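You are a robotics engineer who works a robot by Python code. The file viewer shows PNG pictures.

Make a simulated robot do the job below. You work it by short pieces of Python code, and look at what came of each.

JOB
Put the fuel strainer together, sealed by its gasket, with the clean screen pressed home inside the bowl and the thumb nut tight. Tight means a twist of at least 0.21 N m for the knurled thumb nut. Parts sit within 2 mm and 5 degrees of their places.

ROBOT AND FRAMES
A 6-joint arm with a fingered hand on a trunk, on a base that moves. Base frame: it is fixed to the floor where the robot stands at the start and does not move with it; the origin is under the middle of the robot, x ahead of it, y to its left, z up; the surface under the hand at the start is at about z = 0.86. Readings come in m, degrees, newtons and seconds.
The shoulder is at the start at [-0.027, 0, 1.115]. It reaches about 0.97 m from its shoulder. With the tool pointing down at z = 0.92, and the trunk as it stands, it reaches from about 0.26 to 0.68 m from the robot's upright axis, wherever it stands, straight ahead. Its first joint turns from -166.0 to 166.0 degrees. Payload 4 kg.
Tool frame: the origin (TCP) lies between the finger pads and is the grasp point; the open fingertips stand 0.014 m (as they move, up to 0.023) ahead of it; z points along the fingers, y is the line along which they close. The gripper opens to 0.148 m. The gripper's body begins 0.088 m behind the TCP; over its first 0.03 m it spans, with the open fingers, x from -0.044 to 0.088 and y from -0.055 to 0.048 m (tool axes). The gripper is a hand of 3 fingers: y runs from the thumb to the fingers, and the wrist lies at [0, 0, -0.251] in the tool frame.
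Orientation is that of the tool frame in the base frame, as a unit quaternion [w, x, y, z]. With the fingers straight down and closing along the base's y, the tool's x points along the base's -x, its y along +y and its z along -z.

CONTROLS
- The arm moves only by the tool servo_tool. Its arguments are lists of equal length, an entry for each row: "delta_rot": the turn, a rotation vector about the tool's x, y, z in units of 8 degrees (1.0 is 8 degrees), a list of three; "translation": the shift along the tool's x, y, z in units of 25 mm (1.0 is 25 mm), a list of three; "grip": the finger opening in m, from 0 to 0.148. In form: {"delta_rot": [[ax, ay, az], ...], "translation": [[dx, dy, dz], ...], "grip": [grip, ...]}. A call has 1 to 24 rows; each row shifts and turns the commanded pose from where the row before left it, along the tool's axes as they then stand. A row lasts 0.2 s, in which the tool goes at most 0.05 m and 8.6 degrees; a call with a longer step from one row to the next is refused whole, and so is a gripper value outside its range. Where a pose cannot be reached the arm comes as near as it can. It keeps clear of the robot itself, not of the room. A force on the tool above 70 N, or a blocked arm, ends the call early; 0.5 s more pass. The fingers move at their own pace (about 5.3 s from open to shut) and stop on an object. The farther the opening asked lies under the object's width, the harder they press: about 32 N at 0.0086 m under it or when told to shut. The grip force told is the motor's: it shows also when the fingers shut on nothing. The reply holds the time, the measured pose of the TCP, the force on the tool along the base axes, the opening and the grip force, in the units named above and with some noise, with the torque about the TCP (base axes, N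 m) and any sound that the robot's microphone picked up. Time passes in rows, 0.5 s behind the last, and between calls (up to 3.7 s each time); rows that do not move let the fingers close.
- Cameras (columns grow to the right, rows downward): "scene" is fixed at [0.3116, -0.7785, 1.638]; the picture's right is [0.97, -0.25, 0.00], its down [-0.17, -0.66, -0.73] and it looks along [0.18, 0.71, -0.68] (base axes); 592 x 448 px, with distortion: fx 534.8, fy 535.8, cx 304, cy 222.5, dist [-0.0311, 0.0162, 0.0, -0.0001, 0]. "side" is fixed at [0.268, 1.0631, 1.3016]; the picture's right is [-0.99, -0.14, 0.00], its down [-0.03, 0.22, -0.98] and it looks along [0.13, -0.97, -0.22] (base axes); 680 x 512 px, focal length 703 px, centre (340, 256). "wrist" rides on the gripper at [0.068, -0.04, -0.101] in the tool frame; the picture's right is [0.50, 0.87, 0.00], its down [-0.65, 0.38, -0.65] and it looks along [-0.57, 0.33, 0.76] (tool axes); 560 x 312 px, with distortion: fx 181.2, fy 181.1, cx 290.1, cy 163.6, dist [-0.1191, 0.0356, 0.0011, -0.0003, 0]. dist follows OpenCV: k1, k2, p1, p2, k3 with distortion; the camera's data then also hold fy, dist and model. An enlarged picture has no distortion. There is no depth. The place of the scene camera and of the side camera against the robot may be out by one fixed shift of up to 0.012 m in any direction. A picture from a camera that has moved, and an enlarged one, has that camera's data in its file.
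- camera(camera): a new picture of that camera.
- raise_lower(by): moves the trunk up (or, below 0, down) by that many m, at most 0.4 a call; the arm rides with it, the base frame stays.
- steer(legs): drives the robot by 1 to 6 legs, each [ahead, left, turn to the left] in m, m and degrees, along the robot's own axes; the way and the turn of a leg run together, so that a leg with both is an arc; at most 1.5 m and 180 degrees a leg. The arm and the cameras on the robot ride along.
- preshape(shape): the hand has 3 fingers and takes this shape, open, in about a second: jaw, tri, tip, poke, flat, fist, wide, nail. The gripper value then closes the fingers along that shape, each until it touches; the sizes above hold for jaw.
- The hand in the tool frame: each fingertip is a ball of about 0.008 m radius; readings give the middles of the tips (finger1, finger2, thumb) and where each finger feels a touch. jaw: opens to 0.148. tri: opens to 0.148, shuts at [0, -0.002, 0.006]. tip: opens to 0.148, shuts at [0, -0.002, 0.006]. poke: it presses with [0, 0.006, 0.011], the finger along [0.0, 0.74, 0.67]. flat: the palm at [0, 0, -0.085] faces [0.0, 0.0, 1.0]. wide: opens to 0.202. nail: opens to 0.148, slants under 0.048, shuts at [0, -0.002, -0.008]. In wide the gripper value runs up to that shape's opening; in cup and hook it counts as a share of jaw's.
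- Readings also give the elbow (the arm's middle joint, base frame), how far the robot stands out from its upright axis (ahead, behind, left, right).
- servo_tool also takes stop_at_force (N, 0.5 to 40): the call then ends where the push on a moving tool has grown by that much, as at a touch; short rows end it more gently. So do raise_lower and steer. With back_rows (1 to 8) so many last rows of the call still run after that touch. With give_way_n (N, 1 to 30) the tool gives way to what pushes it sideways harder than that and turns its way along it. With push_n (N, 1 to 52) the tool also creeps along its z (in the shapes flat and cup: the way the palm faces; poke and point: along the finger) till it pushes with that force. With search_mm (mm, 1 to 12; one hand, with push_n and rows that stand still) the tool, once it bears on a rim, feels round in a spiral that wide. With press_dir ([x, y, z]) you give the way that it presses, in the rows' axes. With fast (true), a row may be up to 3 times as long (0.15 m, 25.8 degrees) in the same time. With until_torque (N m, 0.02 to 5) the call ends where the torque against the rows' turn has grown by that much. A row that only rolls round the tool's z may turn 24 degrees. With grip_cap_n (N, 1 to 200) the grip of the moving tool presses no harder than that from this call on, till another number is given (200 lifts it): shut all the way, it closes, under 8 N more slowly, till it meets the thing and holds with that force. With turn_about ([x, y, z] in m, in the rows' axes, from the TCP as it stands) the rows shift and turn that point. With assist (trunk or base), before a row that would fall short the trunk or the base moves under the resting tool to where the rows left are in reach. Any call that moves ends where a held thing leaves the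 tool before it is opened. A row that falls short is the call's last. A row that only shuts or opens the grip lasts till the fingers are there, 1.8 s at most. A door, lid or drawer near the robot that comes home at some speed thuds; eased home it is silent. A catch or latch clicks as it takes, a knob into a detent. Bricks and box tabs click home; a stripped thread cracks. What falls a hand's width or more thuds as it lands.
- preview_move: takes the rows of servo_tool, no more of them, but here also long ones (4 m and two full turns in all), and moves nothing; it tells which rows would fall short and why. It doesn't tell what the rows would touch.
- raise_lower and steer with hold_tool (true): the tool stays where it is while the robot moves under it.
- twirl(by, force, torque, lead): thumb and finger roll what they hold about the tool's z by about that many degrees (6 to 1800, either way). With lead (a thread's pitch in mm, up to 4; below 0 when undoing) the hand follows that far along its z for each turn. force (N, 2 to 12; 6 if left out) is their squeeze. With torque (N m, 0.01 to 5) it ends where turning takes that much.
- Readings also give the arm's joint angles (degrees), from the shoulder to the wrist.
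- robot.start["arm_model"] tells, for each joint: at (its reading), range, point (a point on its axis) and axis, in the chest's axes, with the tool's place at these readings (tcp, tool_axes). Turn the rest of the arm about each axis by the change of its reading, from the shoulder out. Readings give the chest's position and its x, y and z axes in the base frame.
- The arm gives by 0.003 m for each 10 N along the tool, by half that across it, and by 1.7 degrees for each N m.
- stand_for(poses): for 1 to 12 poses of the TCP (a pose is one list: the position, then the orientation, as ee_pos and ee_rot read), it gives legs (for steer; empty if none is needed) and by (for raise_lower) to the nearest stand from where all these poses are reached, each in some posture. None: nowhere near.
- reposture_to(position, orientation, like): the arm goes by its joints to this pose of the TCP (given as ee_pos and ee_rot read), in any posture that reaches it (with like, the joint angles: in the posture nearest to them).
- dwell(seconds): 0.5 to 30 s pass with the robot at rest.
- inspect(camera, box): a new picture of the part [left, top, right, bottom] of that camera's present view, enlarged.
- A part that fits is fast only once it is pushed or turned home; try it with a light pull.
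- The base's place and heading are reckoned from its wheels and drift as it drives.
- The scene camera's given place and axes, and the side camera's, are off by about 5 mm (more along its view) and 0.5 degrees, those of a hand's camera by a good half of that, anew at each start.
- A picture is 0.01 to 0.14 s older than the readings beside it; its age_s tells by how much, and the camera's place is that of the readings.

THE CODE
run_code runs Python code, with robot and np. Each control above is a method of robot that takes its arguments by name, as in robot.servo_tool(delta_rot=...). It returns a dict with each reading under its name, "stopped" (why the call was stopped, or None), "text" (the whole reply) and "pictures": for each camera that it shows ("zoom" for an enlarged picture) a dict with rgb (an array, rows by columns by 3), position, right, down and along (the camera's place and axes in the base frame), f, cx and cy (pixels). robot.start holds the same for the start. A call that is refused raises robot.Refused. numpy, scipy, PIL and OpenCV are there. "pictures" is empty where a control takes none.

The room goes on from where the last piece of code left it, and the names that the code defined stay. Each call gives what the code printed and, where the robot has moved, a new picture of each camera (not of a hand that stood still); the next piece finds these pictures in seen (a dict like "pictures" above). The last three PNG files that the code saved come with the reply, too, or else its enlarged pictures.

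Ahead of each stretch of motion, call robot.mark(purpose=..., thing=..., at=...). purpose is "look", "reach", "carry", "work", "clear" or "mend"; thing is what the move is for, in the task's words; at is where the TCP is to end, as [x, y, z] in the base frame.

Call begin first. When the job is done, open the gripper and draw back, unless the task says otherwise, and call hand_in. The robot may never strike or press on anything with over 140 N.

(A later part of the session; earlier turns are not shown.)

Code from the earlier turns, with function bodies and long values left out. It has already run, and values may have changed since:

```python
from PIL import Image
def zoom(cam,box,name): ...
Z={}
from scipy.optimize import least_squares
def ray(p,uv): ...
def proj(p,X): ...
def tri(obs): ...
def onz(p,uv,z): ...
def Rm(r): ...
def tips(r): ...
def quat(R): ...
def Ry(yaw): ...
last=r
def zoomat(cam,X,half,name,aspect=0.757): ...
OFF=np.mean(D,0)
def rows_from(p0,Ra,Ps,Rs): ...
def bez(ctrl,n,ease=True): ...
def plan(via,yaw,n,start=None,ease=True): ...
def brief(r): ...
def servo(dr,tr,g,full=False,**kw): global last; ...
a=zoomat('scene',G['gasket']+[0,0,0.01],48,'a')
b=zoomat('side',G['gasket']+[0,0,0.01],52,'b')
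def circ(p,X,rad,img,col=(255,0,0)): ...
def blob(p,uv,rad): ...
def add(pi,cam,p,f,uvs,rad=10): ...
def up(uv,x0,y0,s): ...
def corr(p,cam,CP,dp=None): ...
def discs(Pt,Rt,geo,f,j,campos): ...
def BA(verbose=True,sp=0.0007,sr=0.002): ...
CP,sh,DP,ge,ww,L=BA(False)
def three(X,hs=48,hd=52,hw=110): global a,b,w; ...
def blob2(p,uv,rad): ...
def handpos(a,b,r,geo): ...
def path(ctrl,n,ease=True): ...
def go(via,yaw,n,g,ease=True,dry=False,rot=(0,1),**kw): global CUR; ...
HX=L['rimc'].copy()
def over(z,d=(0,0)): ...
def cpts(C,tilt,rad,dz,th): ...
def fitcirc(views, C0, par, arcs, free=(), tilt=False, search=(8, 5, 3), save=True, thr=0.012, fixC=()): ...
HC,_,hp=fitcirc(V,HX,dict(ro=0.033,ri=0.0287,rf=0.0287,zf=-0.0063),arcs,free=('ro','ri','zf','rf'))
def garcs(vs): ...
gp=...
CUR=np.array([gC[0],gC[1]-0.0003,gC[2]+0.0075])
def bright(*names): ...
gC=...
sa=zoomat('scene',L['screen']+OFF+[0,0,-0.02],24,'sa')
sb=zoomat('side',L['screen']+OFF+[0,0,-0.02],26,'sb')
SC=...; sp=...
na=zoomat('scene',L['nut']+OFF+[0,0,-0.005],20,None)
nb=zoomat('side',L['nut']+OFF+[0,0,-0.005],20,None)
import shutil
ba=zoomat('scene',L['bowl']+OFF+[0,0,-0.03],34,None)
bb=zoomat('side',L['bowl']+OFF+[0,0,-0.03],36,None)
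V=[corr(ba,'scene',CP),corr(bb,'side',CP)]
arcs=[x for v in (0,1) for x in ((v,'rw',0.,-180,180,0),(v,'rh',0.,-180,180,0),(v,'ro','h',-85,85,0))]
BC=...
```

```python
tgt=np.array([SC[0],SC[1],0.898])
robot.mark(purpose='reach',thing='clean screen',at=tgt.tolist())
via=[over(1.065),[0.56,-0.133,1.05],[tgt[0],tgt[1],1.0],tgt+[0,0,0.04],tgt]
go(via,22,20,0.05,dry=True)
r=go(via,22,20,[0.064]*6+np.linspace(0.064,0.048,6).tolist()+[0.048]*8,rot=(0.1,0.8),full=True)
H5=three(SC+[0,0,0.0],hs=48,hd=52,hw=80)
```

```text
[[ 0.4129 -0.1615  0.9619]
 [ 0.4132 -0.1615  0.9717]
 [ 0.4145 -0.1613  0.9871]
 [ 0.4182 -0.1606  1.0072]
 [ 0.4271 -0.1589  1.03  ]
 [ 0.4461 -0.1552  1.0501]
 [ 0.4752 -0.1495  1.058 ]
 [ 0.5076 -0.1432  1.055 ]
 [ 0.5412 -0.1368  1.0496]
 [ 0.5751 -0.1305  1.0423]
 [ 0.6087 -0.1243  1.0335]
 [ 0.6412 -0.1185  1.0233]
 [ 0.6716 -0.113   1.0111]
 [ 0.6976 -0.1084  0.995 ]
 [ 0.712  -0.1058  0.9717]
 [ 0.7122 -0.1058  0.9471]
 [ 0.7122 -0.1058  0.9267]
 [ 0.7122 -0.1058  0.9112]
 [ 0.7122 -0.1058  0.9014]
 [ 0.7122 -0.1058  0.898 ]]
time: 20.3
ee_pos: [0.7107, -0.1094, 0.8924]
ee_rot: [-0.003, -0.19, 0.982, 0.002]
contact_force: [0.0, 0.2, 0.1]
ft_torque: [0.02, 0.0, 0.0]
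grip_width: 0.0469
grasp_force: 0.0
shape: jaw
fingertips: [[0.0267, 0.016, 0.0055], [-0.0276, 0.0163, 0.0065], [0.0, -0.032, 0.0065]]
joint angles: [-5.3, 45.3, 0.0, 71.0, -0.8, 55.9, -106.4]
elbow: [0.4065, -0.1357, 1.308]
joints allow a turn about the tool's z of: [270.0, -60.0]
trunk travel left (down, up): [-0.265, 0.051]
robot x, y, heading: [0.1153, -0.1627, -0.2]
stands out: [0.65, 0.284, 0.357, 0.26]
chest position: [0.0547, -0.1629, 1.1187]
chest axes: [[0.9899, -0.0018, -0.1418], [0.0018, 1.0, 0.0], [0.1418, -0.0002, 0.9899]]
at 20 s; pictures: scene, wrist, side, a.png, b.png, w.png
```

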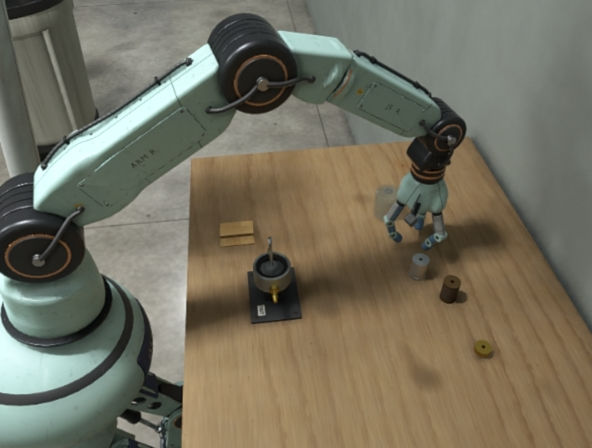

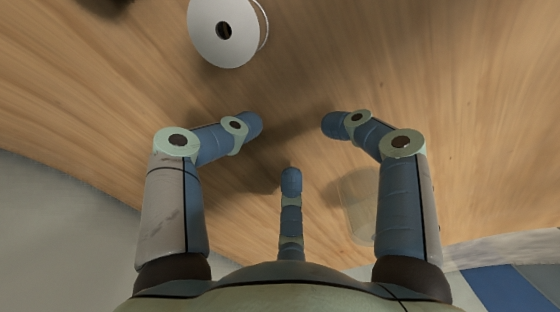

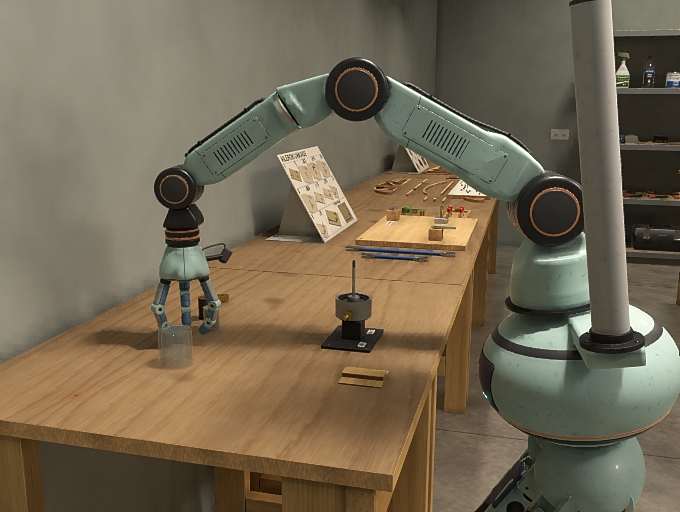

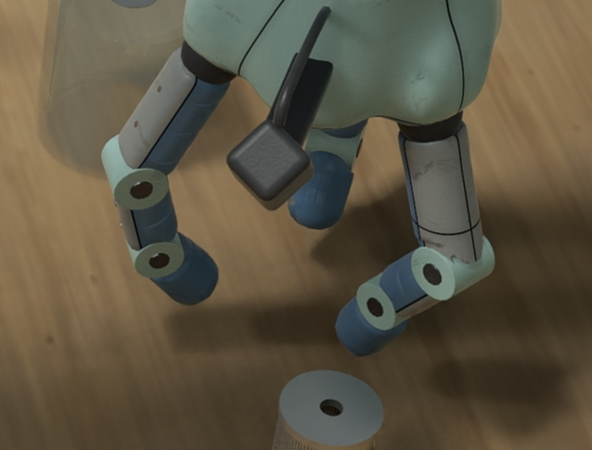

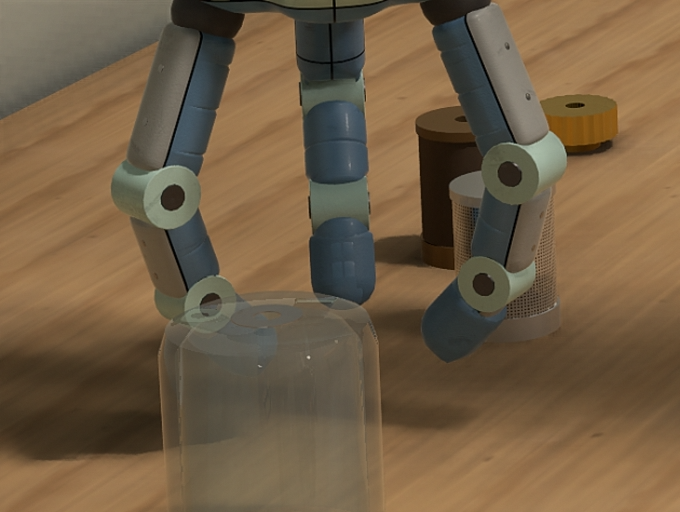

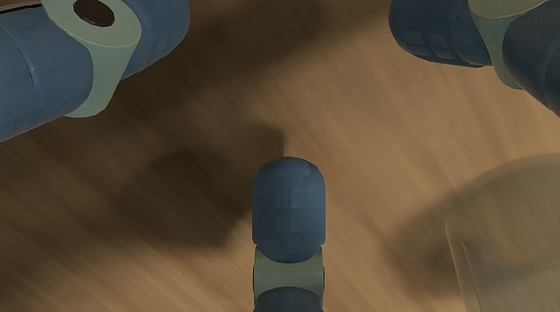

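```python
X,e=tri([(corr(a,'scene',CP),(331,407)),(corr(b,'side',CP),(503,187))]);print(X,e)
print(onz(corr(a,'scene',CP),(331,407),SC[2]),onz(corr(seen['wrist'],'wrist',CP),(223.5,30),SC[2]))
def handfit(a,b,r,obs,geo0=None):
    # obs: (cam,finger,joint,uv); solves the TCP shift and the disc radii; heights tied to the link lengths
    Pt=np.array(r['ee_pos']);Rt=Rm(r);q={'scene':corr(a,'scene',CP),'side':corr(b,'side',CP)}
    def res(x):
        o=[]
        for cam,f,j,uv in obs:
            X=discs(Pt+x[:3],Rt,(x[3+2*j],x[4+2*j],ww[j]),f,j,q[cam]['position']);m=((X-q[cam]['position'])@q[cam]['along'])/q[cam]['f']
            o+=list((proj(q[cam],X)[0]-uv)*m*1e3)
        return np.array(o+[(x[6]-ge[1,1,1])*1e3])
    s=least_squares(res,np.r_[0,0,0,ge[1].ravel()],x_scale=1e-3);print('hand',Pt+s.x[:3],'shift',s.x[:3],'geo',s.x[3:],'res',np.abs(s.fun).max());return Pt+s.x[:3],s.x[3:].reshape(2,2)
hp_,geo48=handfit(a,b,last,[('scene',0,0,(141,190)),('scene',0,1,(159.5,260.5)),('side',1,0,(173,197)),('side',1,1,(210,305)),('side',0,0,(509,173)),('side',0,1,(483,285))])
print(ge[1])
sa=zoomat('scene',X+OFF+[0.012,-0.025,-0.02],44,'sa');sb=zoomat('side',X+OFF+[0,0,-0.02],30,'sb')
for k in ('dirty',): print(k,proj(corr(sa,'scene',CP),L[k]))
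print('bowl',proj(corr(b,'side',CP),BC))
V=[corr(sa,'scene',CP),corr(sb,'side',CP)]
sarcs=[x for v in (0,1) for x in ((v,'ro',0.,-180,180,0),(v,'rh',0.,-180,180,1))]
SC2,st_,_=fitcirc(V,onz(corr(a,'scene',CP),(331,407),SC[2]),sp,sarcs[:3],search=(6,4),thr=0.004,save=False,tilt=True)
sw=zoomat('wrist',SC2,70,'sw')
```

```text
[ 0.6903 -0.1822  0.9027] [-0.0003 -0.     -0.0002]
[ 0.6901 -0.1828  0.9037] [ 0.6883 -0.1808  0.9037]
hand [ 0.7118 -0.1077  0.892 ] shift [ 0.0011  0.0017 -0.0004] geo [ 0.057  -0.0432  0.0471 -0.0102] res 0.2841022433680665
[[ 0.0618 -0.0437]
 [ 0.0551 -0.0102]]
dirty [[438.421  261.2783]]
bowl [[267.0547 315.4967]]
C [ 690.2  -182.79  903.57] tilt [ 0.0604 -0.2309] {'ro': np.float64(15.54), 'rh': np.float64(3.49), 'rc': np.float64(15.14), 'h': np.float64(-44.75)} n 328 med 0.22
at 20 s; pictures: sa.png, sb.png, sw.png
```

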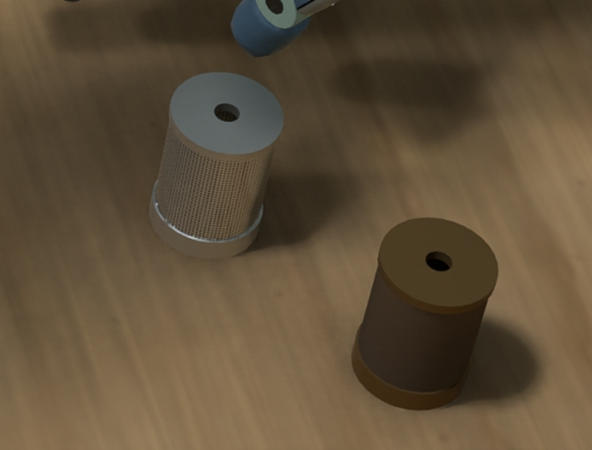

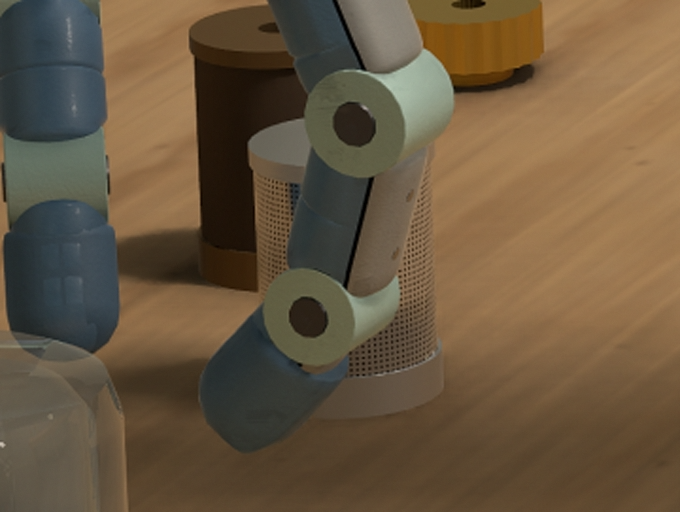

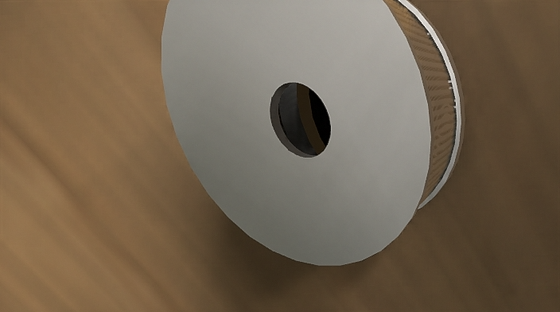

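```python
CUR=hp_.copy()
tgt=np.array([SC2[0],SC2[1],0.930])
robot.mark(purpose='mend',thing='clean screen',at=tgt.tolist())
via=[CUR+[0,0,0.058],tgt+[0,0,0.02],tgt]
go(via,-30,12,0.05,dry=True)
r=go(via,-30,12,0.054,rot=(0.25,0.95))
H6=three(SC2+[0,0,0.018],hs=52,hd=52,hw=80)
print(handpos(a,b,last,(geo48*2+ge[1])/3),SC2)
```

```text
[[ 0.7118 -0.1077  0.8945]
 [ 0.7117 -0.108   0.9015]
 [ 0.7114 -0.1091  0.912 ]
 [ 0.7105 -0.1121  0.9248]
 [ 0.7086 -0.1188  0.9379]
 [ 0.7051 -0.1309  0.9473]
 [ 0.7008 -0.1459  0.95  ]
 [ 0.6967 -0.1603  0.949 ]
 [ 0.6932 -0.1725  0.9455]
 [ 0.6909 -0.1803  0.939 ]
 [ 0.6902 -0.1826  0.9325]
 [ 0.6902 -0.1828  0.93  ]]
pos [0.6901, -0.1826, 0.9324] yaw -30.0 zaxis [ 0.0014 -0.0024 -1.    ] F [-0.4, 0.1, 0.2] T [0.01, -0.01, 0.0] grip 0.0526 0.1 stopped None
(array([ 0.6908, -0.1836,  0.9324]), 7, np.float64(0.2010068670587103)) [ 0.6902 -0.1828  0.9036]
at 23 s; pictures: scene, wrist, side, a.png, b.png, w.png
```

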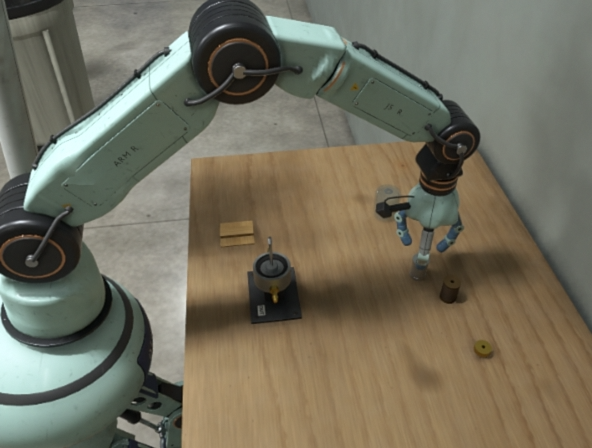

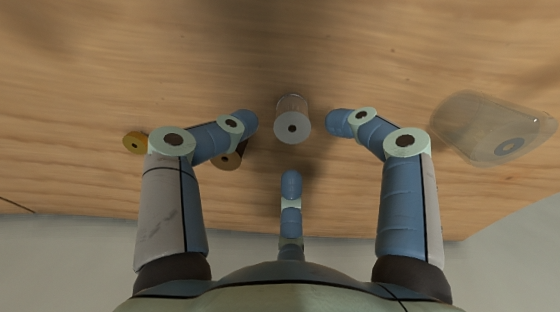

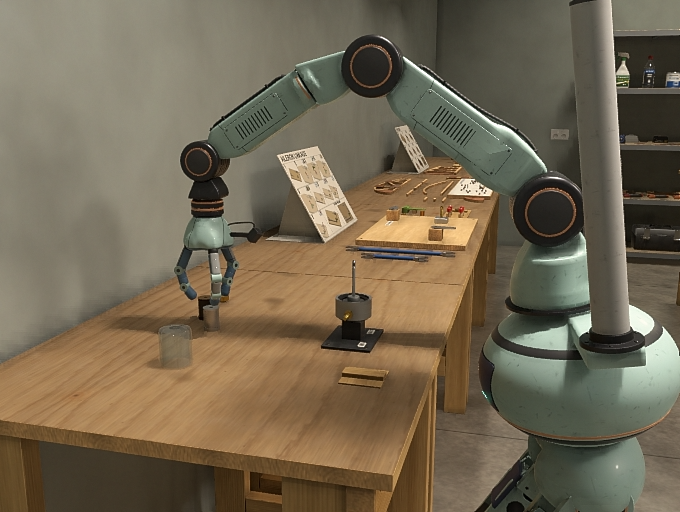

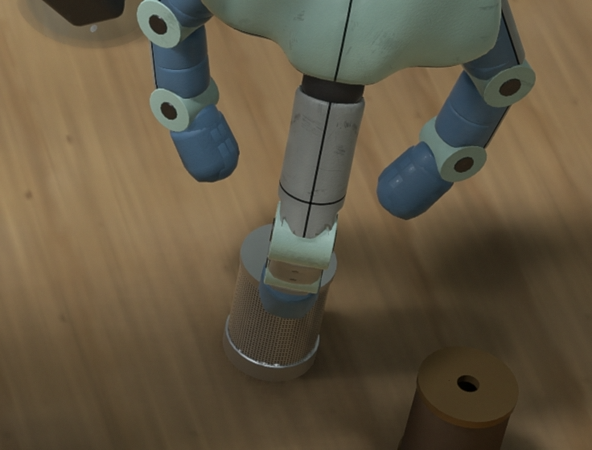

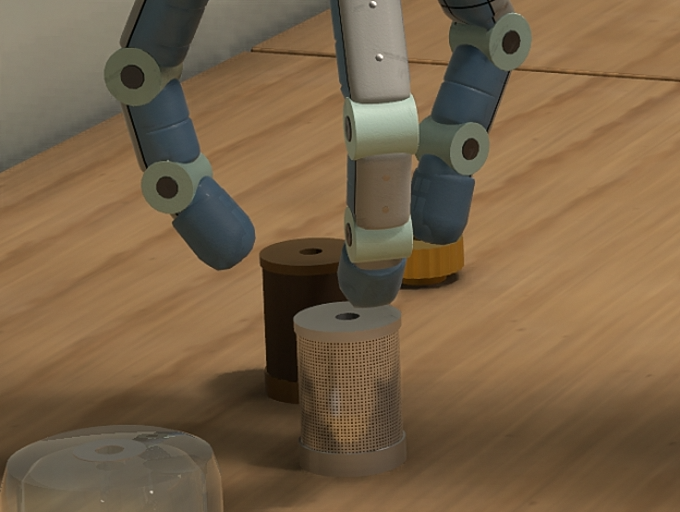

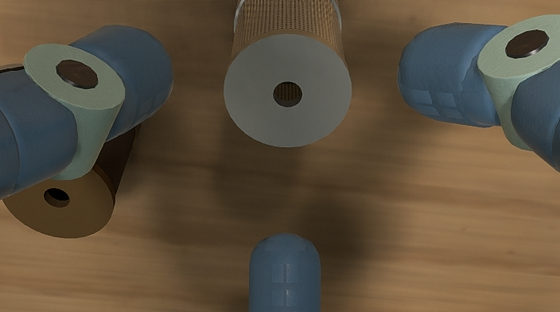

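```python
CUR=np.array([0.6908,-0.1836,0.9324])
tgt=np.array([SC2[0],SC2[1],0.899])
robot.mark(purpose='reach',thing='clean screen',at=tgt.tolist())
r=go([tgt],-30,7,np.linspace(0.054,0.046,7),ease=False,stop_at_force=4)
a=zoomat('scene',tgt+OFF+[0,0,0.01],52,None);b=zoomat('side',tgt+OFF+[0,0,0.01],52,None)
hp_,n_,e_=handpos(a,b,last,geo48);print(hp_,n_,e_,tgt)
if r['stopped'] is None and n_>=4 and np.linalg.norm((hp_-tgt)[:2])<0.0016:
    CUR=hp_.copy()
    r=servo([[0,0,0]]*2,[[0,0,0]]*2,0.015,grip_cap_n=12,full=True)
H7=three(SC2+[0,0,-0.008],hs=44,hd=46,hw=70)
```

```text
pos [0.6887, -0.1825, 0.8995] yaw -30.0 zaxis [ 0.0014 -0.0024 -1.    ] F [0.0, 0.4, 0.1] T [0.0, 0.01, 0.01] grip 0.0465 0.0 stopped None
[ 0.6906 -0.1832  0.8983] 6 0.5746410985589009 [ 0.6902 -0.1828  0.899 ]
time: 26.1
ee_pos: [0.6886, -0.1825, 0.8997]
ee_rot: [0.001, 0.259, 0.966, -0.001]
contact_force: [-0.6, -0.1, -0.1]
mean force: [-0.1, -0.13, 0.17]
ft_torque: [0.02, 0.02, 0.02]
grip_width: 0.0239
grasp_force: 12.5
shape: jaw
fingertips: [[0.0176, 0.0102, 0.0059], [-0.0179, 0.0101, 0.0057], [-0.0004, -0.0181, 0.005]]
touch: [[0.0118, 0.0075, 0.0061], [-0.0134, 0.0081, 0.0066], [0.0014, -0.0127, 0.0043]]
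joint angles: [1.6, 41.0, 0.0, 78.5, 0.2, 52.2, -61.8]
elbow: [0.3923, -0.1718, 1.3308]
joints allow a turn about the tool's z of: [230.0, -110.0]
trunk travel left (down, up): [-0.265, 0.051]
robot x, y, heading: [0.1153, -0.1627, -0.2]
stands out: [0.64, 0.284, 0.357, 0.26]
chest position: [0.0547, -0.1629, 1.1187]
chest axes: [[0.9899, -0.0018, -0.1418], [0.0018, 1.0, 0.0], [0.1418, -0.0002, 0.9899]]
at 26 s; pictures: scene, wrist, side, a.png, b.png, w.png
```

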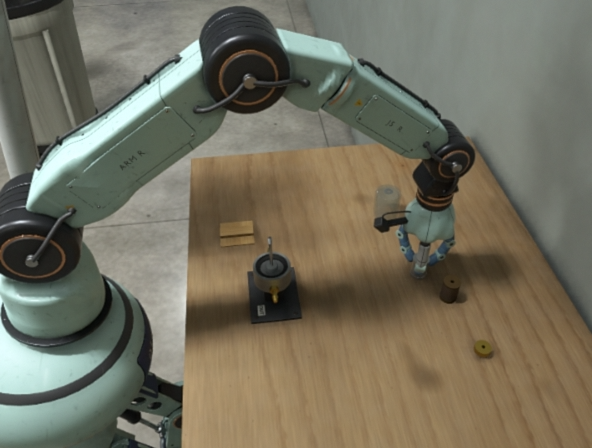

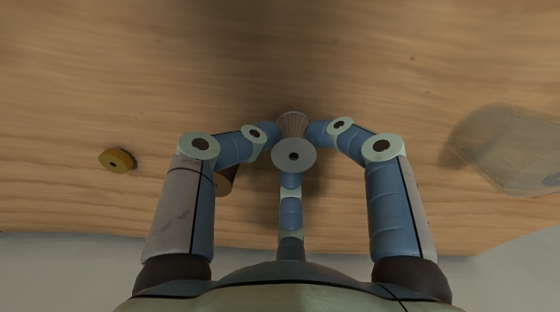

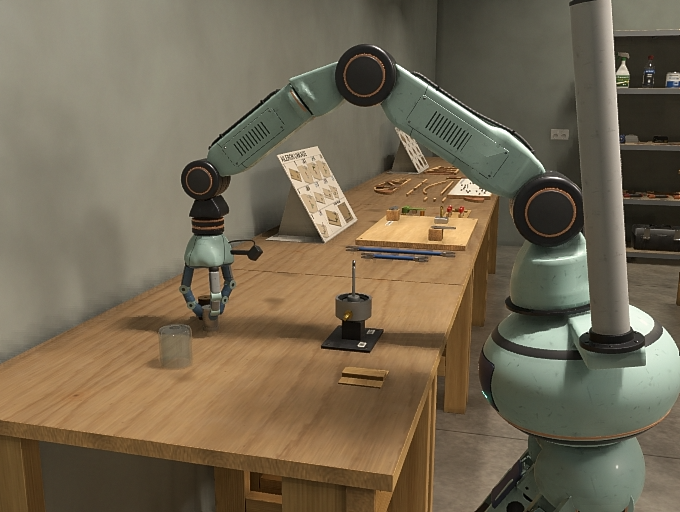

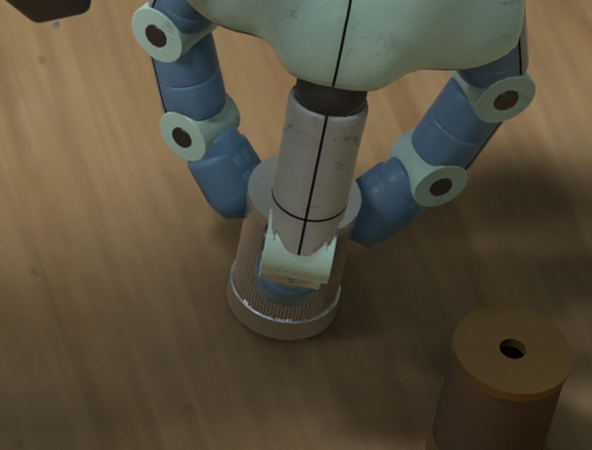

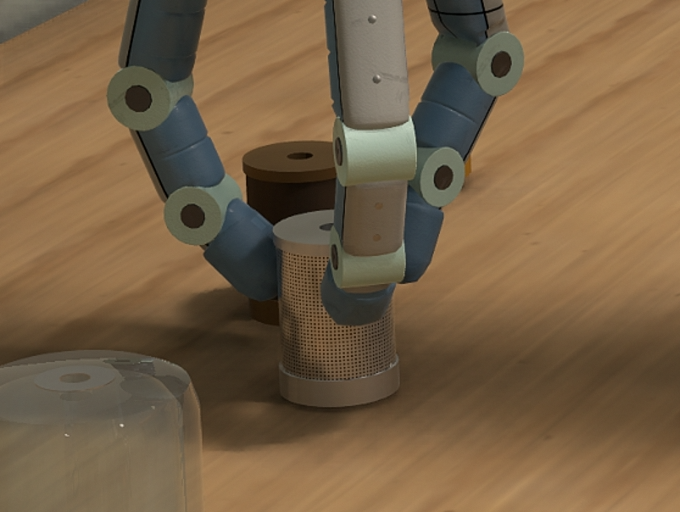

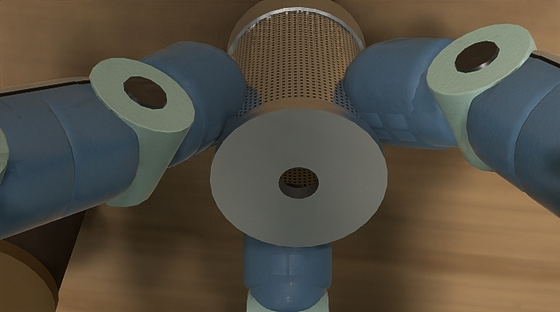

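```python
HX=HC.copy()
robot.mark(purpose='carry',thing='clean screen',at=over(0.98).tolist())
via=[CUR+[0,0,0.10],[0.60,-0.175,1.085],over(1.09),over(1.062)]
r=go(via,-31,18,0.015)
H8=three(over(1.04),hs=44,hd=40,hw=70)
bright('a','b','w')
```

```text
pos [0.4116, -0.1596, 1.0618] yaw -31.0 zaxis [ 0.0019 -0.0005 -1.    ] F [0.1, 0.4, -0.5] T [-0.01, -0.06, 0.03] grip 0.0239 12.0 stopped None
at 30 s; pictures: scene, wrist, side, a.png, b.png, w.png
```

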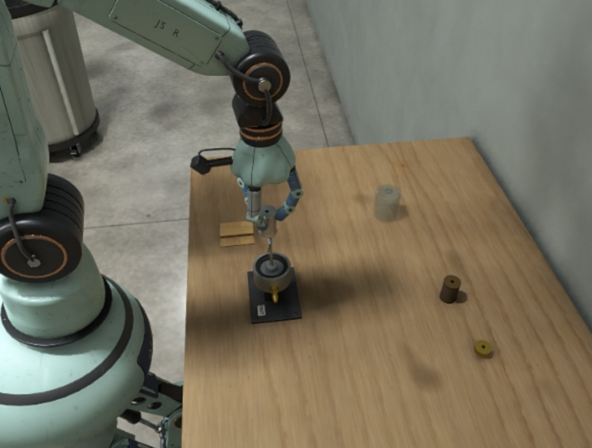

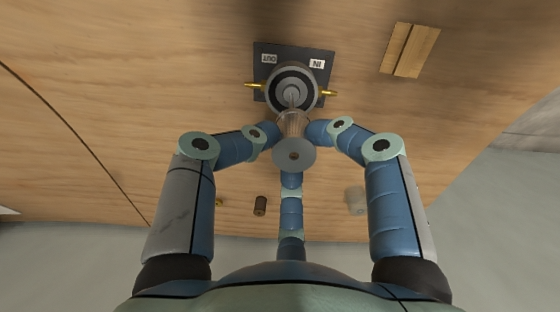

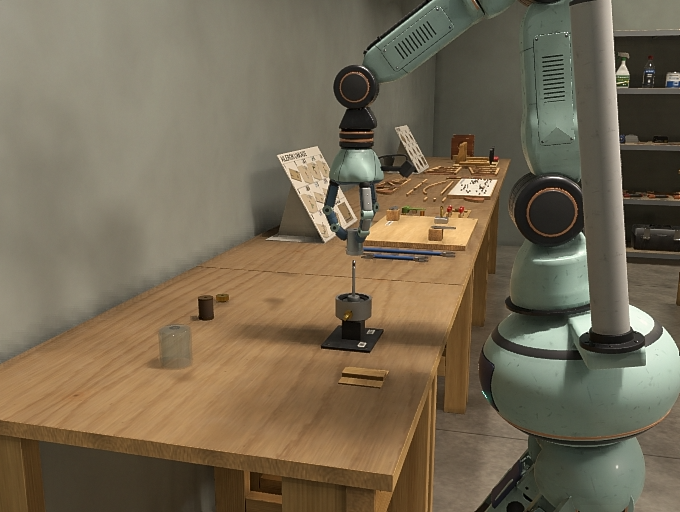

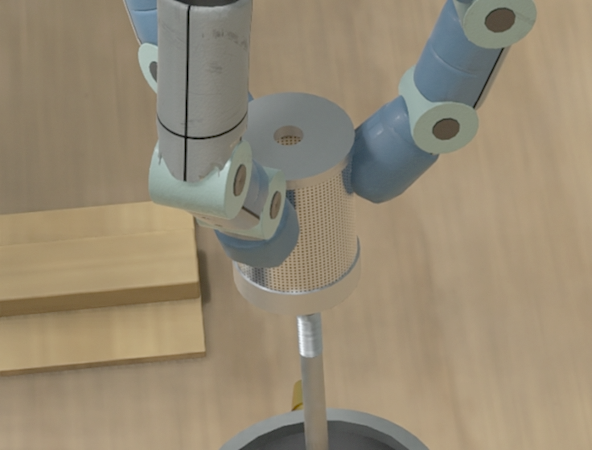

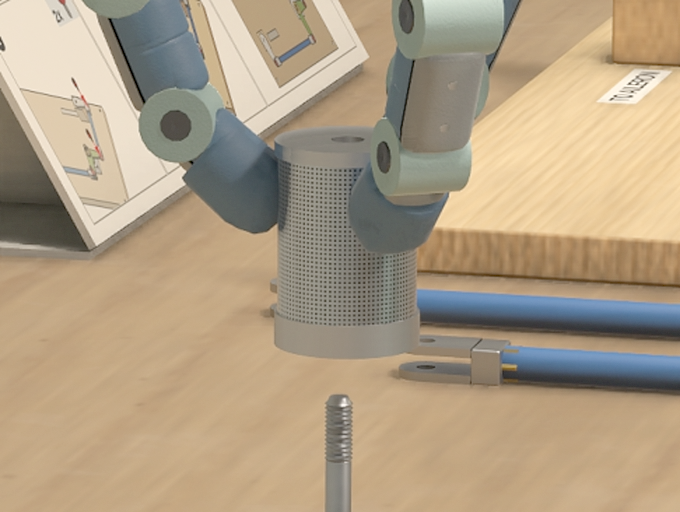

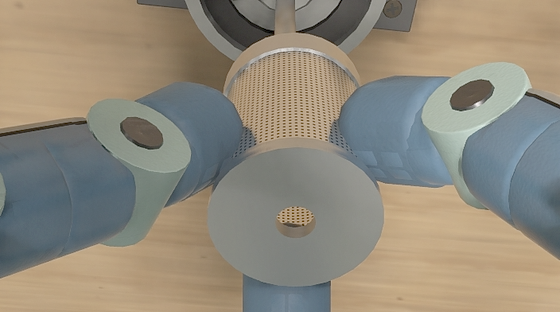

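```python
# stud tip from the earlier unobstructed pictures
ST,e=tri([(corr(Z['sc_h2'],'scene',CP),(274.5,41.5)),(corr(Z['sd_h3'],'side',CP),(351.5,75))]);print('stud top',ST*1e3,e*1e3)
V=[corr(a,'scene',CP),corr(b,'side',CP)]
X,e=tri([(V[0],(288.5,135)),(V[1],(348,139))]);print(X,e)
# collar size from the dirty twin
DC,_,dp=fitcirc([corr(sa,'scene',CP),corr(Z['sd_n'],'side',CP)],L['dirty']+[0,0,0.0005],dict(ro=0.0155,rh=0.0035,rc=0.0155,h=-0.0444),[x for v in (0,1) for x in ((v,'ro',0.,-180,180,0),(v,'rh',0.,-180,180,1),(v,'rc','h',-85,85,1))],free=('ro','rh','rc','h'),search=(8,4),save=False)
sp=dict(ro=0.0155,rh=0.0035,rc=0.0155,h=dp['h'])
sarcs=[x for v in (0,1) for x in ((v,'ro',0.,-180,180,0),(v,'rh',0.,-180,180,0),(v,'rc','h',-88,88,0))]
C_,t_,_=fitcirc(V,X,sp,sarcs,tilt=True,search=(5,3,3),thr=0.005)
print('top-stud',(C_-ST)*1e3,'bottom-boss',(cpts(C_,t_,0,sp['h'],np.zeros(1))[0]-HC)*1e3)
```

```text
stud top [ 412.8809 -161.5598 1010.8939] [0.0518 0.0034 0.0118]
[ 0.4112 -0.1595  1.0674] [-0.0001 -0.     -0.    ]
C [ 722.94 -247.32  903.51] tilt [0. 0.] {'ro': np.float64(15.54), 'rh': np.float64(3.43), 'rc': np.float64(15.44), 'h': np.float64(-44.24)} n 587 med 0.08
C [ 411.2  -159.46 1067.41] tilt [-0.1956  0.0927] {'ro': 15.5, 'rh': 3.5, 'rc': 15.5, 'h': np.float64(-44.24)} n 545 med 0.24
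top-stud [-1.676   2.0963 56.5192] bottom-boss [-1.6844  1.556  81.9555]
at 30 s; pictures: fit0.png, fit1.png
```

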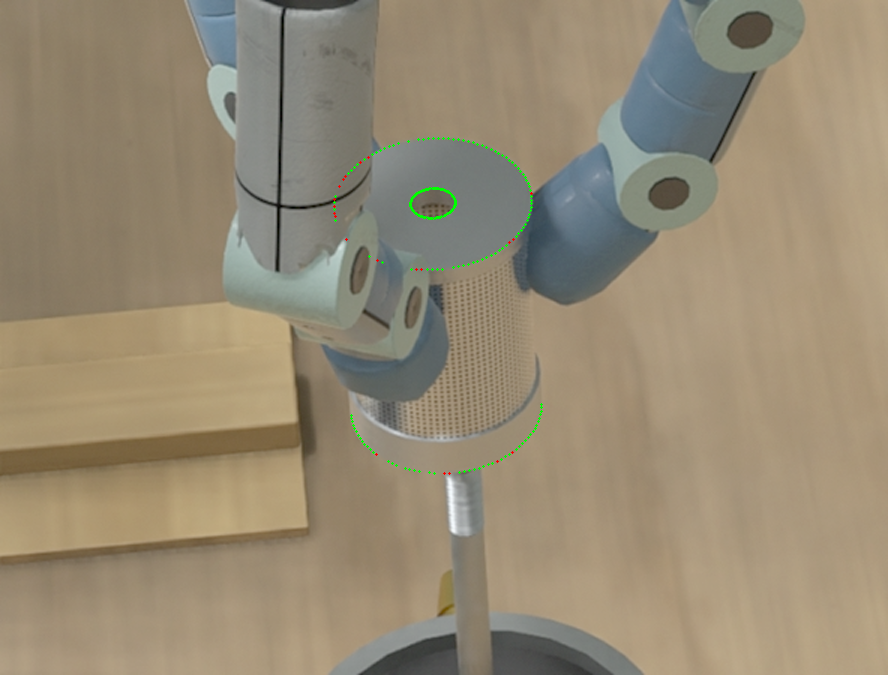

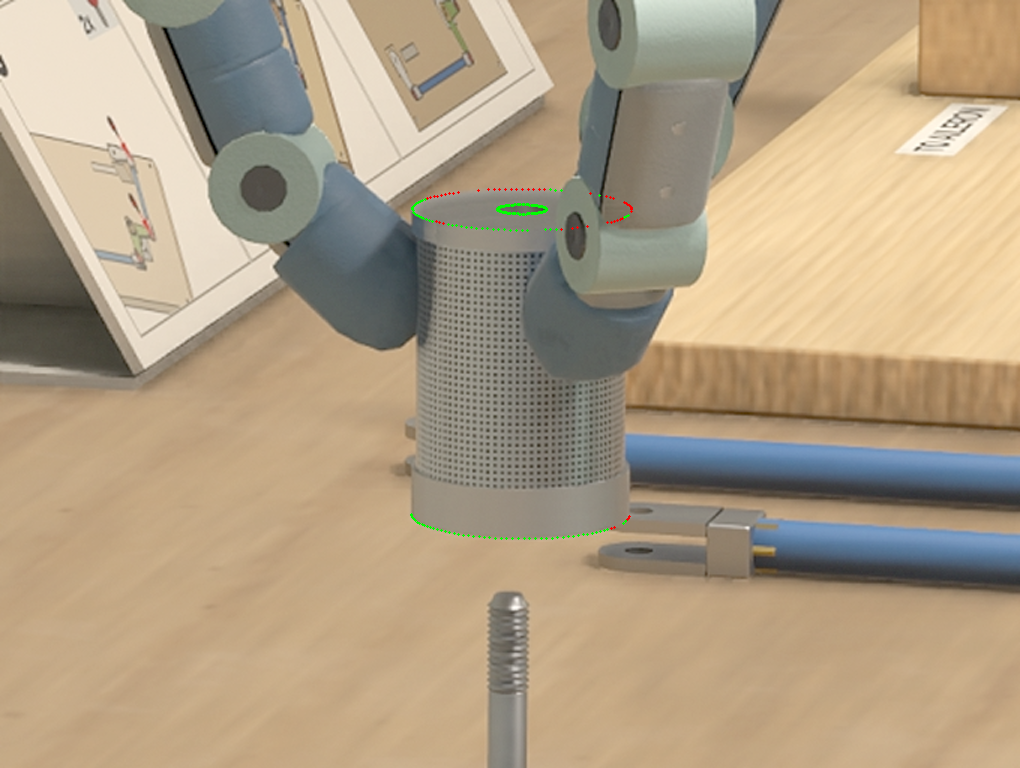

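```python
d=ST-C_
tgt=CUR+[d[0],d[1],-0.048]
r=go([CUR+[d[0],d[1],-0.012],tgt],-31,10,0.015,ease=False,stop_at_force=5)
def meas_screen(zguess,save=False,xy=None):
    global a,b
    X=np.array([ST[0],ST[1],zguess])
    a=zoomat('scene',X+OFF+[0,0,-0.022],36,'a');b=zoomat('side',X+OFF+[0,0,-0.022],34,'b')
    V=[corr(a,'scene',CP),corr(b,'side',CP)]
    C_,t_,_=fitcirc(V,X,sp,[x for x in sarcs if x[1]!='rh'],search=(12,6),thr=0.005,save=False)
    C_,t_,_=fitcirc(V,C_,sp,sarcs,tilt=True,search=(4,3),thr=0.005,save=save)
    print('top-stud',(C_-ST)*1e3,'bottom-rim centre',(cpts(C_,t_,0,sp['h'],np.zeros(1))[0]-HC)*1e3)
    return C_,t_
C_,t_=meas_screen(C_[2]-0.048,True)
```

```text
pos [0.4129, -0.1623, 1.013] yaw -31.1 zaxis [-0.0019  0.0005 -1.    ] F [0.4, 0.5, -0.9] T [-0.03, 0.02, -0.01] grip 0.0239 11.5 stopped None
C [ 413.52 -160.72 1019.94] tilt [0. 0.] {'ro': 15.5, 'rh': 3.5, 'rc': 15.5, 'h': np.float64(-44.24)} n 328 med 0.24
C [ 413.53 -160.67 1019.98] tilt [-0.2408  0.198 ] {'ro': 15.5, 'rh': 3.5, 'rc': 15.5, 'h': np.float64(-44.24)} n 558 med 0.24
top-stud [0.6508 0.8923 9.0833] bottom-rim centre [ 0.5612  0.317  34.52  ]
at 33 s; pictures: scene, wrist, side, b.png, fit0.png, fit1.png
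```

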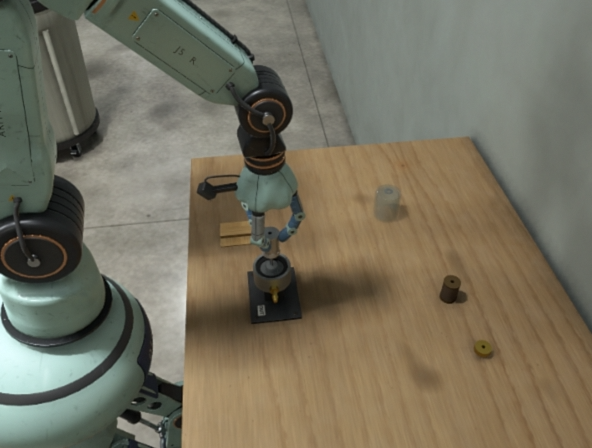

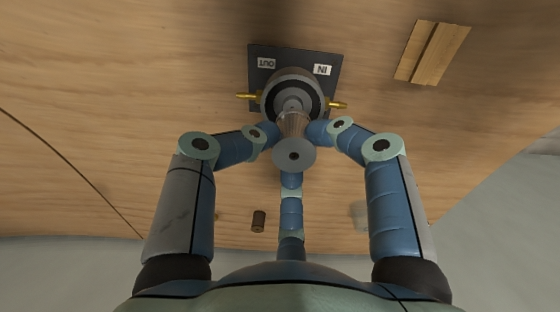

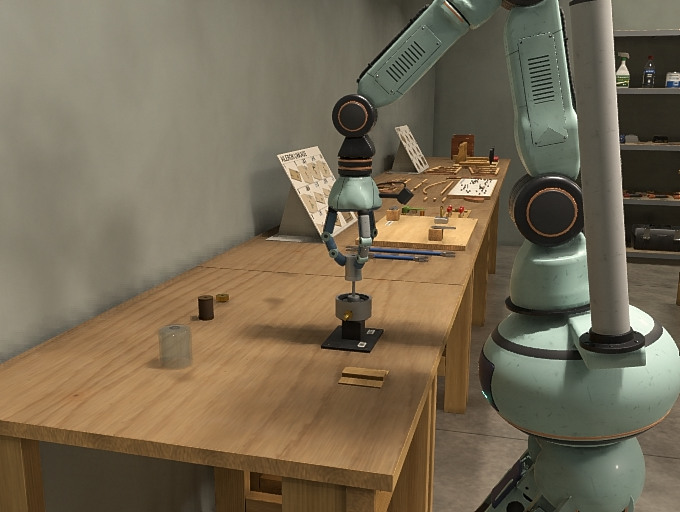

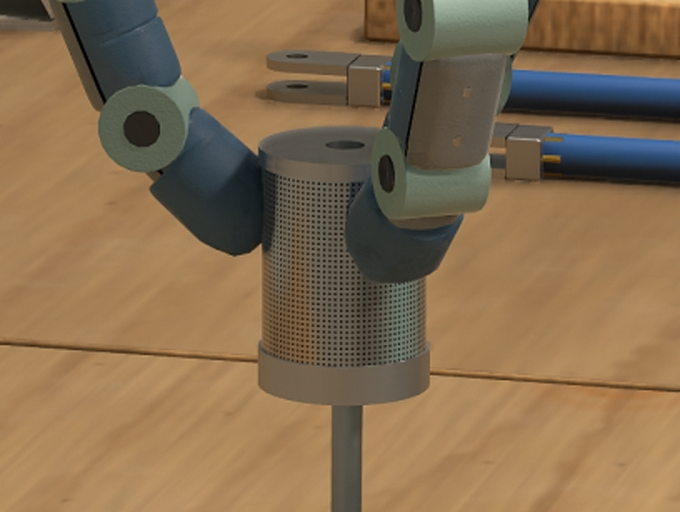

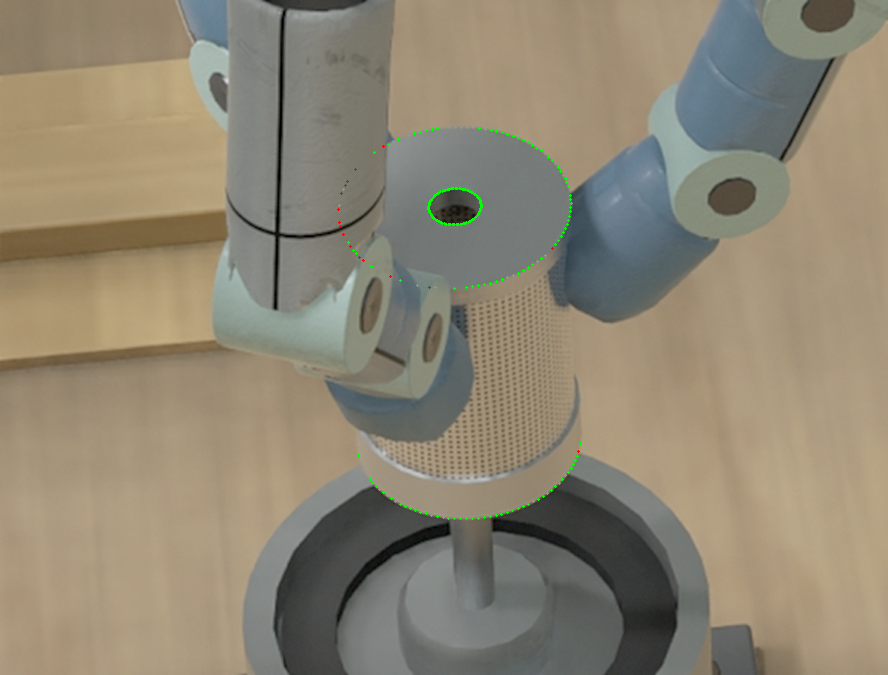

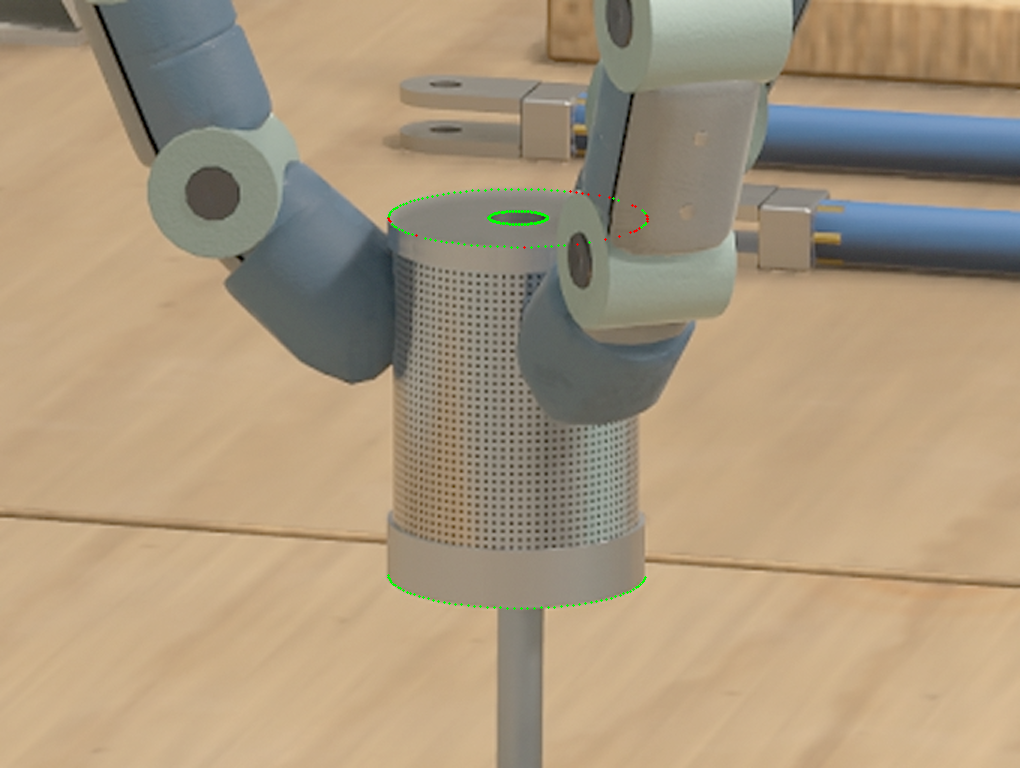

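```python
d=np.array([-0.0006,-0.0007,0])
zb=last['ee_pos'][2];ztop=C_[2]
r=go([CUR+d+[0,0,-0.002],CUR+d+[0,0,-0.006],CUR+d+[0,0,-0.041]],-31,14,0.015,ease=False,stop_at_force=6,full=True)
C_,t_=meas_screen(ztop+r['ee_pos'][2]-zb,True)
```

```text
time: 35.7
ee_pos: [0.4128, -0.162, 0.9748]
ee_rot: [-0.001, 0.268, 0.963, 0.0]
contact_force: [-0.7, 0.0, -0.4]
ft_torque: [0.01, 0.02, 0.01]
grip_width: 0.0241
grasp_force: 12.2
shape: jaw
fingertips: [[0.017, 0.0103, 0.0045], [-0.0175, 0.0102, 0.005], [-0.0004, -0.0181, 0.005]]
touch: [[0.0119, 0.0078, 0.0048], [-0.0113, 0.0083, 0.0047], [0.001, -0.0126, 0.0049]]
joint angles: [-0.3, 0.1, 0.0, 135.1, -0.1, 36.8, -58.7]
elbow: [0.1772, -0.1637, 1.4758]
joints allow a turn about the tool's z of: [230.0, -110.0]
trunk travel left (down, up): [-0.265, 0.051]
robot x, y, heading: [0.1153, -0.1627, -0.2]
stands out: [0.363, 0.284, 0.357, 0.26]
chest position: [0.0548, -0.1629, 1.1187]
chest axes: [[0.9899, -0.0018, -0.1419], [0.0018, 1.0, 0.0], [0.1419, -0.0003, 0.9899]]
C [ 413.17 -161.46  980.6 ] tilt [0. 0.] {'ro': 15.5, 'rh': 3.5, 'rc': 15.5, 'h': np.float64(-44.24)} n 304 med 0.74
C [ 413.11 -161.54  980.54] tilt [ 0.5467 -0.2809] {'ro': 15.5, 'rh': 3.5, 'rc': 15.5, 'h': np.float64(-44.24)} n 464 med 0.26
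top-stud [  0.2263   0.0219 -30.3533] bottom-rim centre [ 0.5065  0.0548 -4.9147]
at 36 s; pictures: scene, wrist, side, b.png, fit0.png, fit1.png
```

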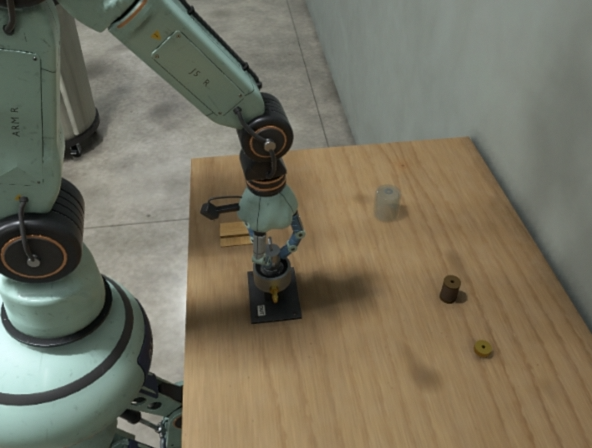

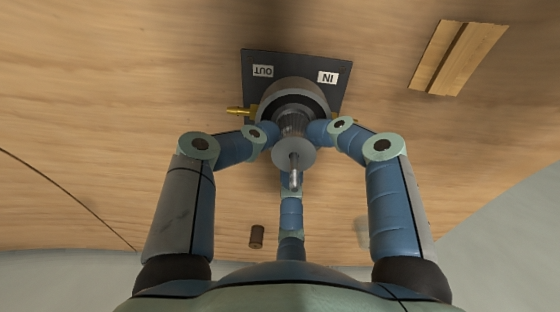

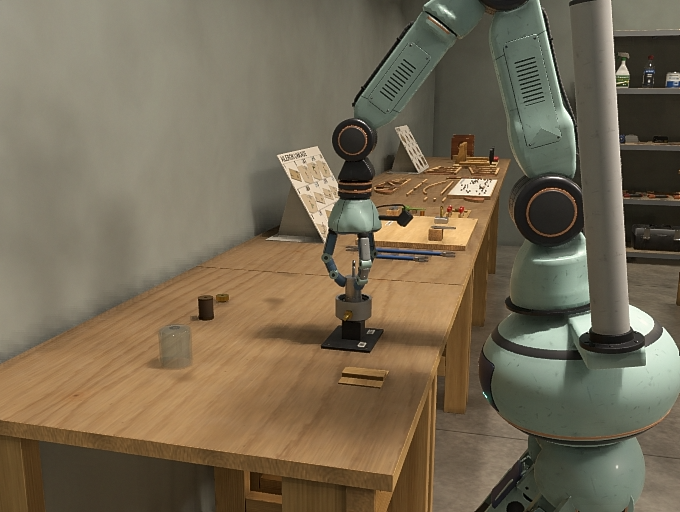

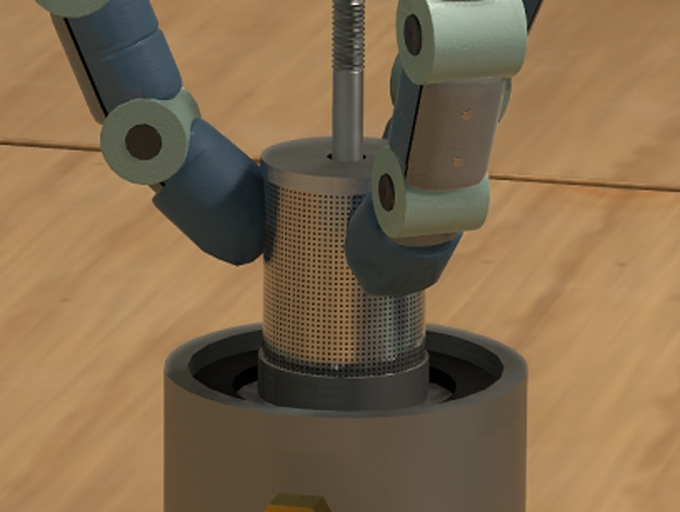

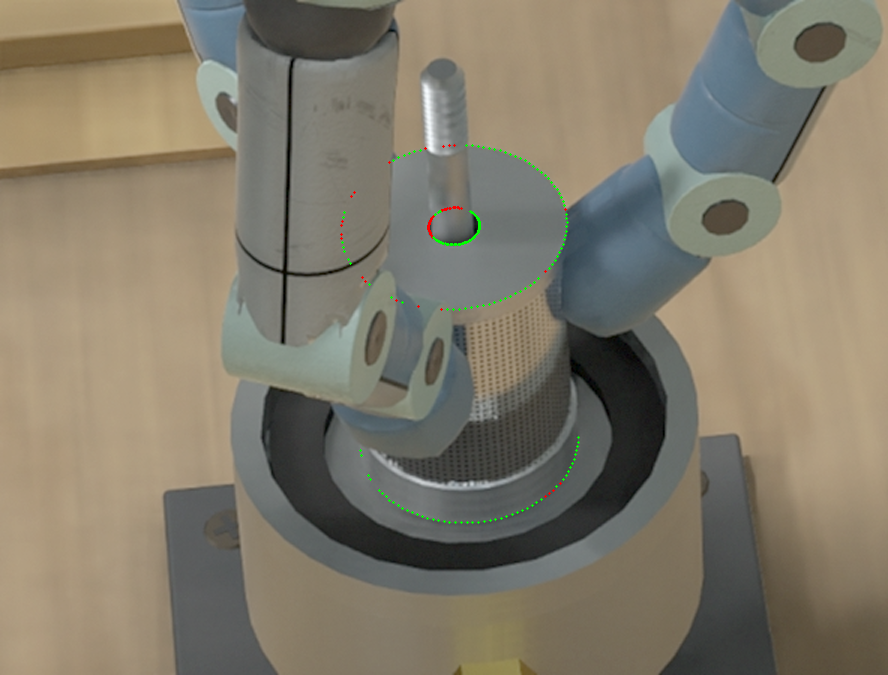

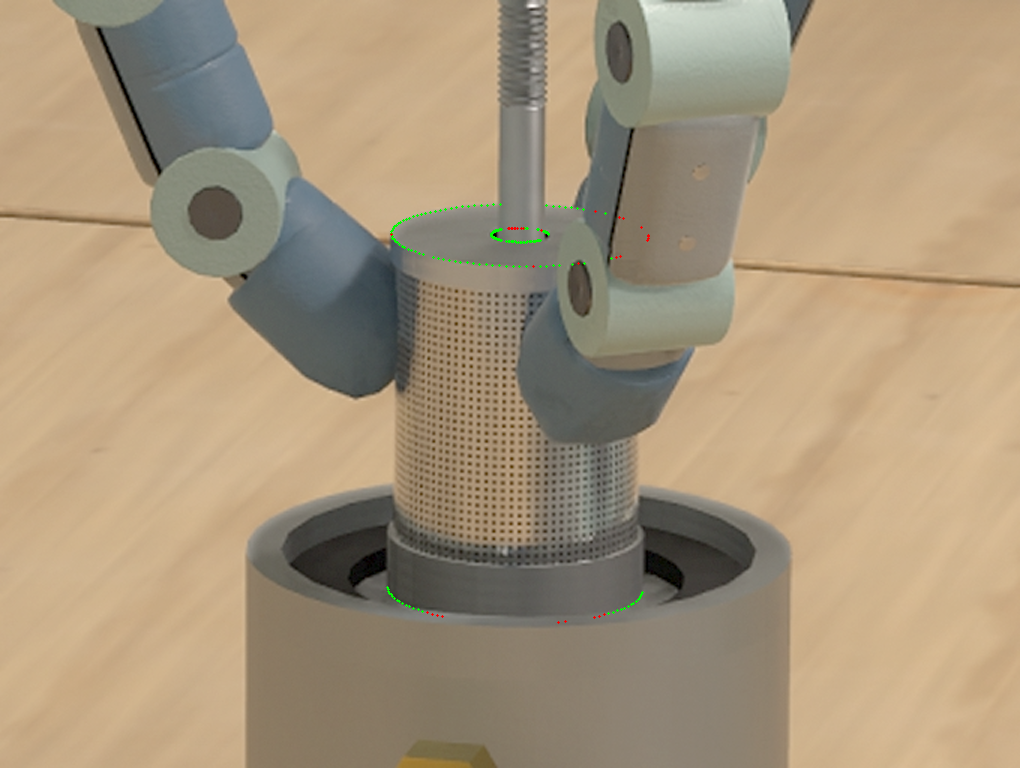

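```python
robot.mark(purpose='work',thing='clean screen',at=over(0.972).tolist())
r=servo([[0,0,0]]*8,[[0,0,0]]*8,0.015,grip_cap_n=22,push_n=18,full=True)
C_,t_=meas_screen(0.9795,False)
```

```text
time: 37.5
ee_pos: [0.413, -0.1641, 0.9707]
ee_rot: [0.001, 0.267, 0.964, 0.001]
contact_force: [-1.7, 0.2, 17.5]
mean force: [-1.46, -0.28, 14.8]
ft_torque: [0.05, 0.02, 0.05]
grip_width: 0.0256
grasp_force: 22.1
shape: jaw
fingertips: [[0.017, 0.0103, 0.0045], [-0.0174, 0.0085, 0.0039], [-0.0006, -0.0168, 0.0057]]
touch: [[0.0127, 0.0077, 0.0052], [-0.0125, 0.0086, 0.0035], [0.0001, -0.0129, 0.0053]]
joint angles: [-0.2, 0.6, 0.0, 135.3, 0.1, 35.9, -59.0]
elbow: [0.1777, -0.164, 1.4785]
joints allow a turn about the tool's z of: [230.0, -110.0]
trunk travel left (down, up): [-0.265, 0.051]
robot x, y, heading: [0.1153, -0.1627, -0.2]
stands out: [0.363, 0.285, 0.357, 0.26]
chest position: [0.0546, -0.1635, 1.1201]
chest axes: [[0.99, -0.0017, -0.1411], [0.0018, 1.0, 0.0], [0.1411, -0.0003, 0.99]]
heard: snap
C [ 412.89 -161.22  978.97] tilt [0. 0.] {'ro': 15.5, 'rh': 3.5, 'rc': 15.5, 'h': np.float64(-44.24)} n 259 med 0.34
C [ 412.9  -161.23  978.96] tilt [0.1734 0.0341] {'ro': 15.5, 'rh': 3.5, 'rc': 15.5, 'h': np.float64(-44.24)} n 452 med 0.23
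top-stud [  0.0169   0.3261 -31.9333] bottom-rim centre [ 0.0538  0.0707 -6.4971]
at 38 s; pictures: scene, wrist, side, a.png, b.png
```

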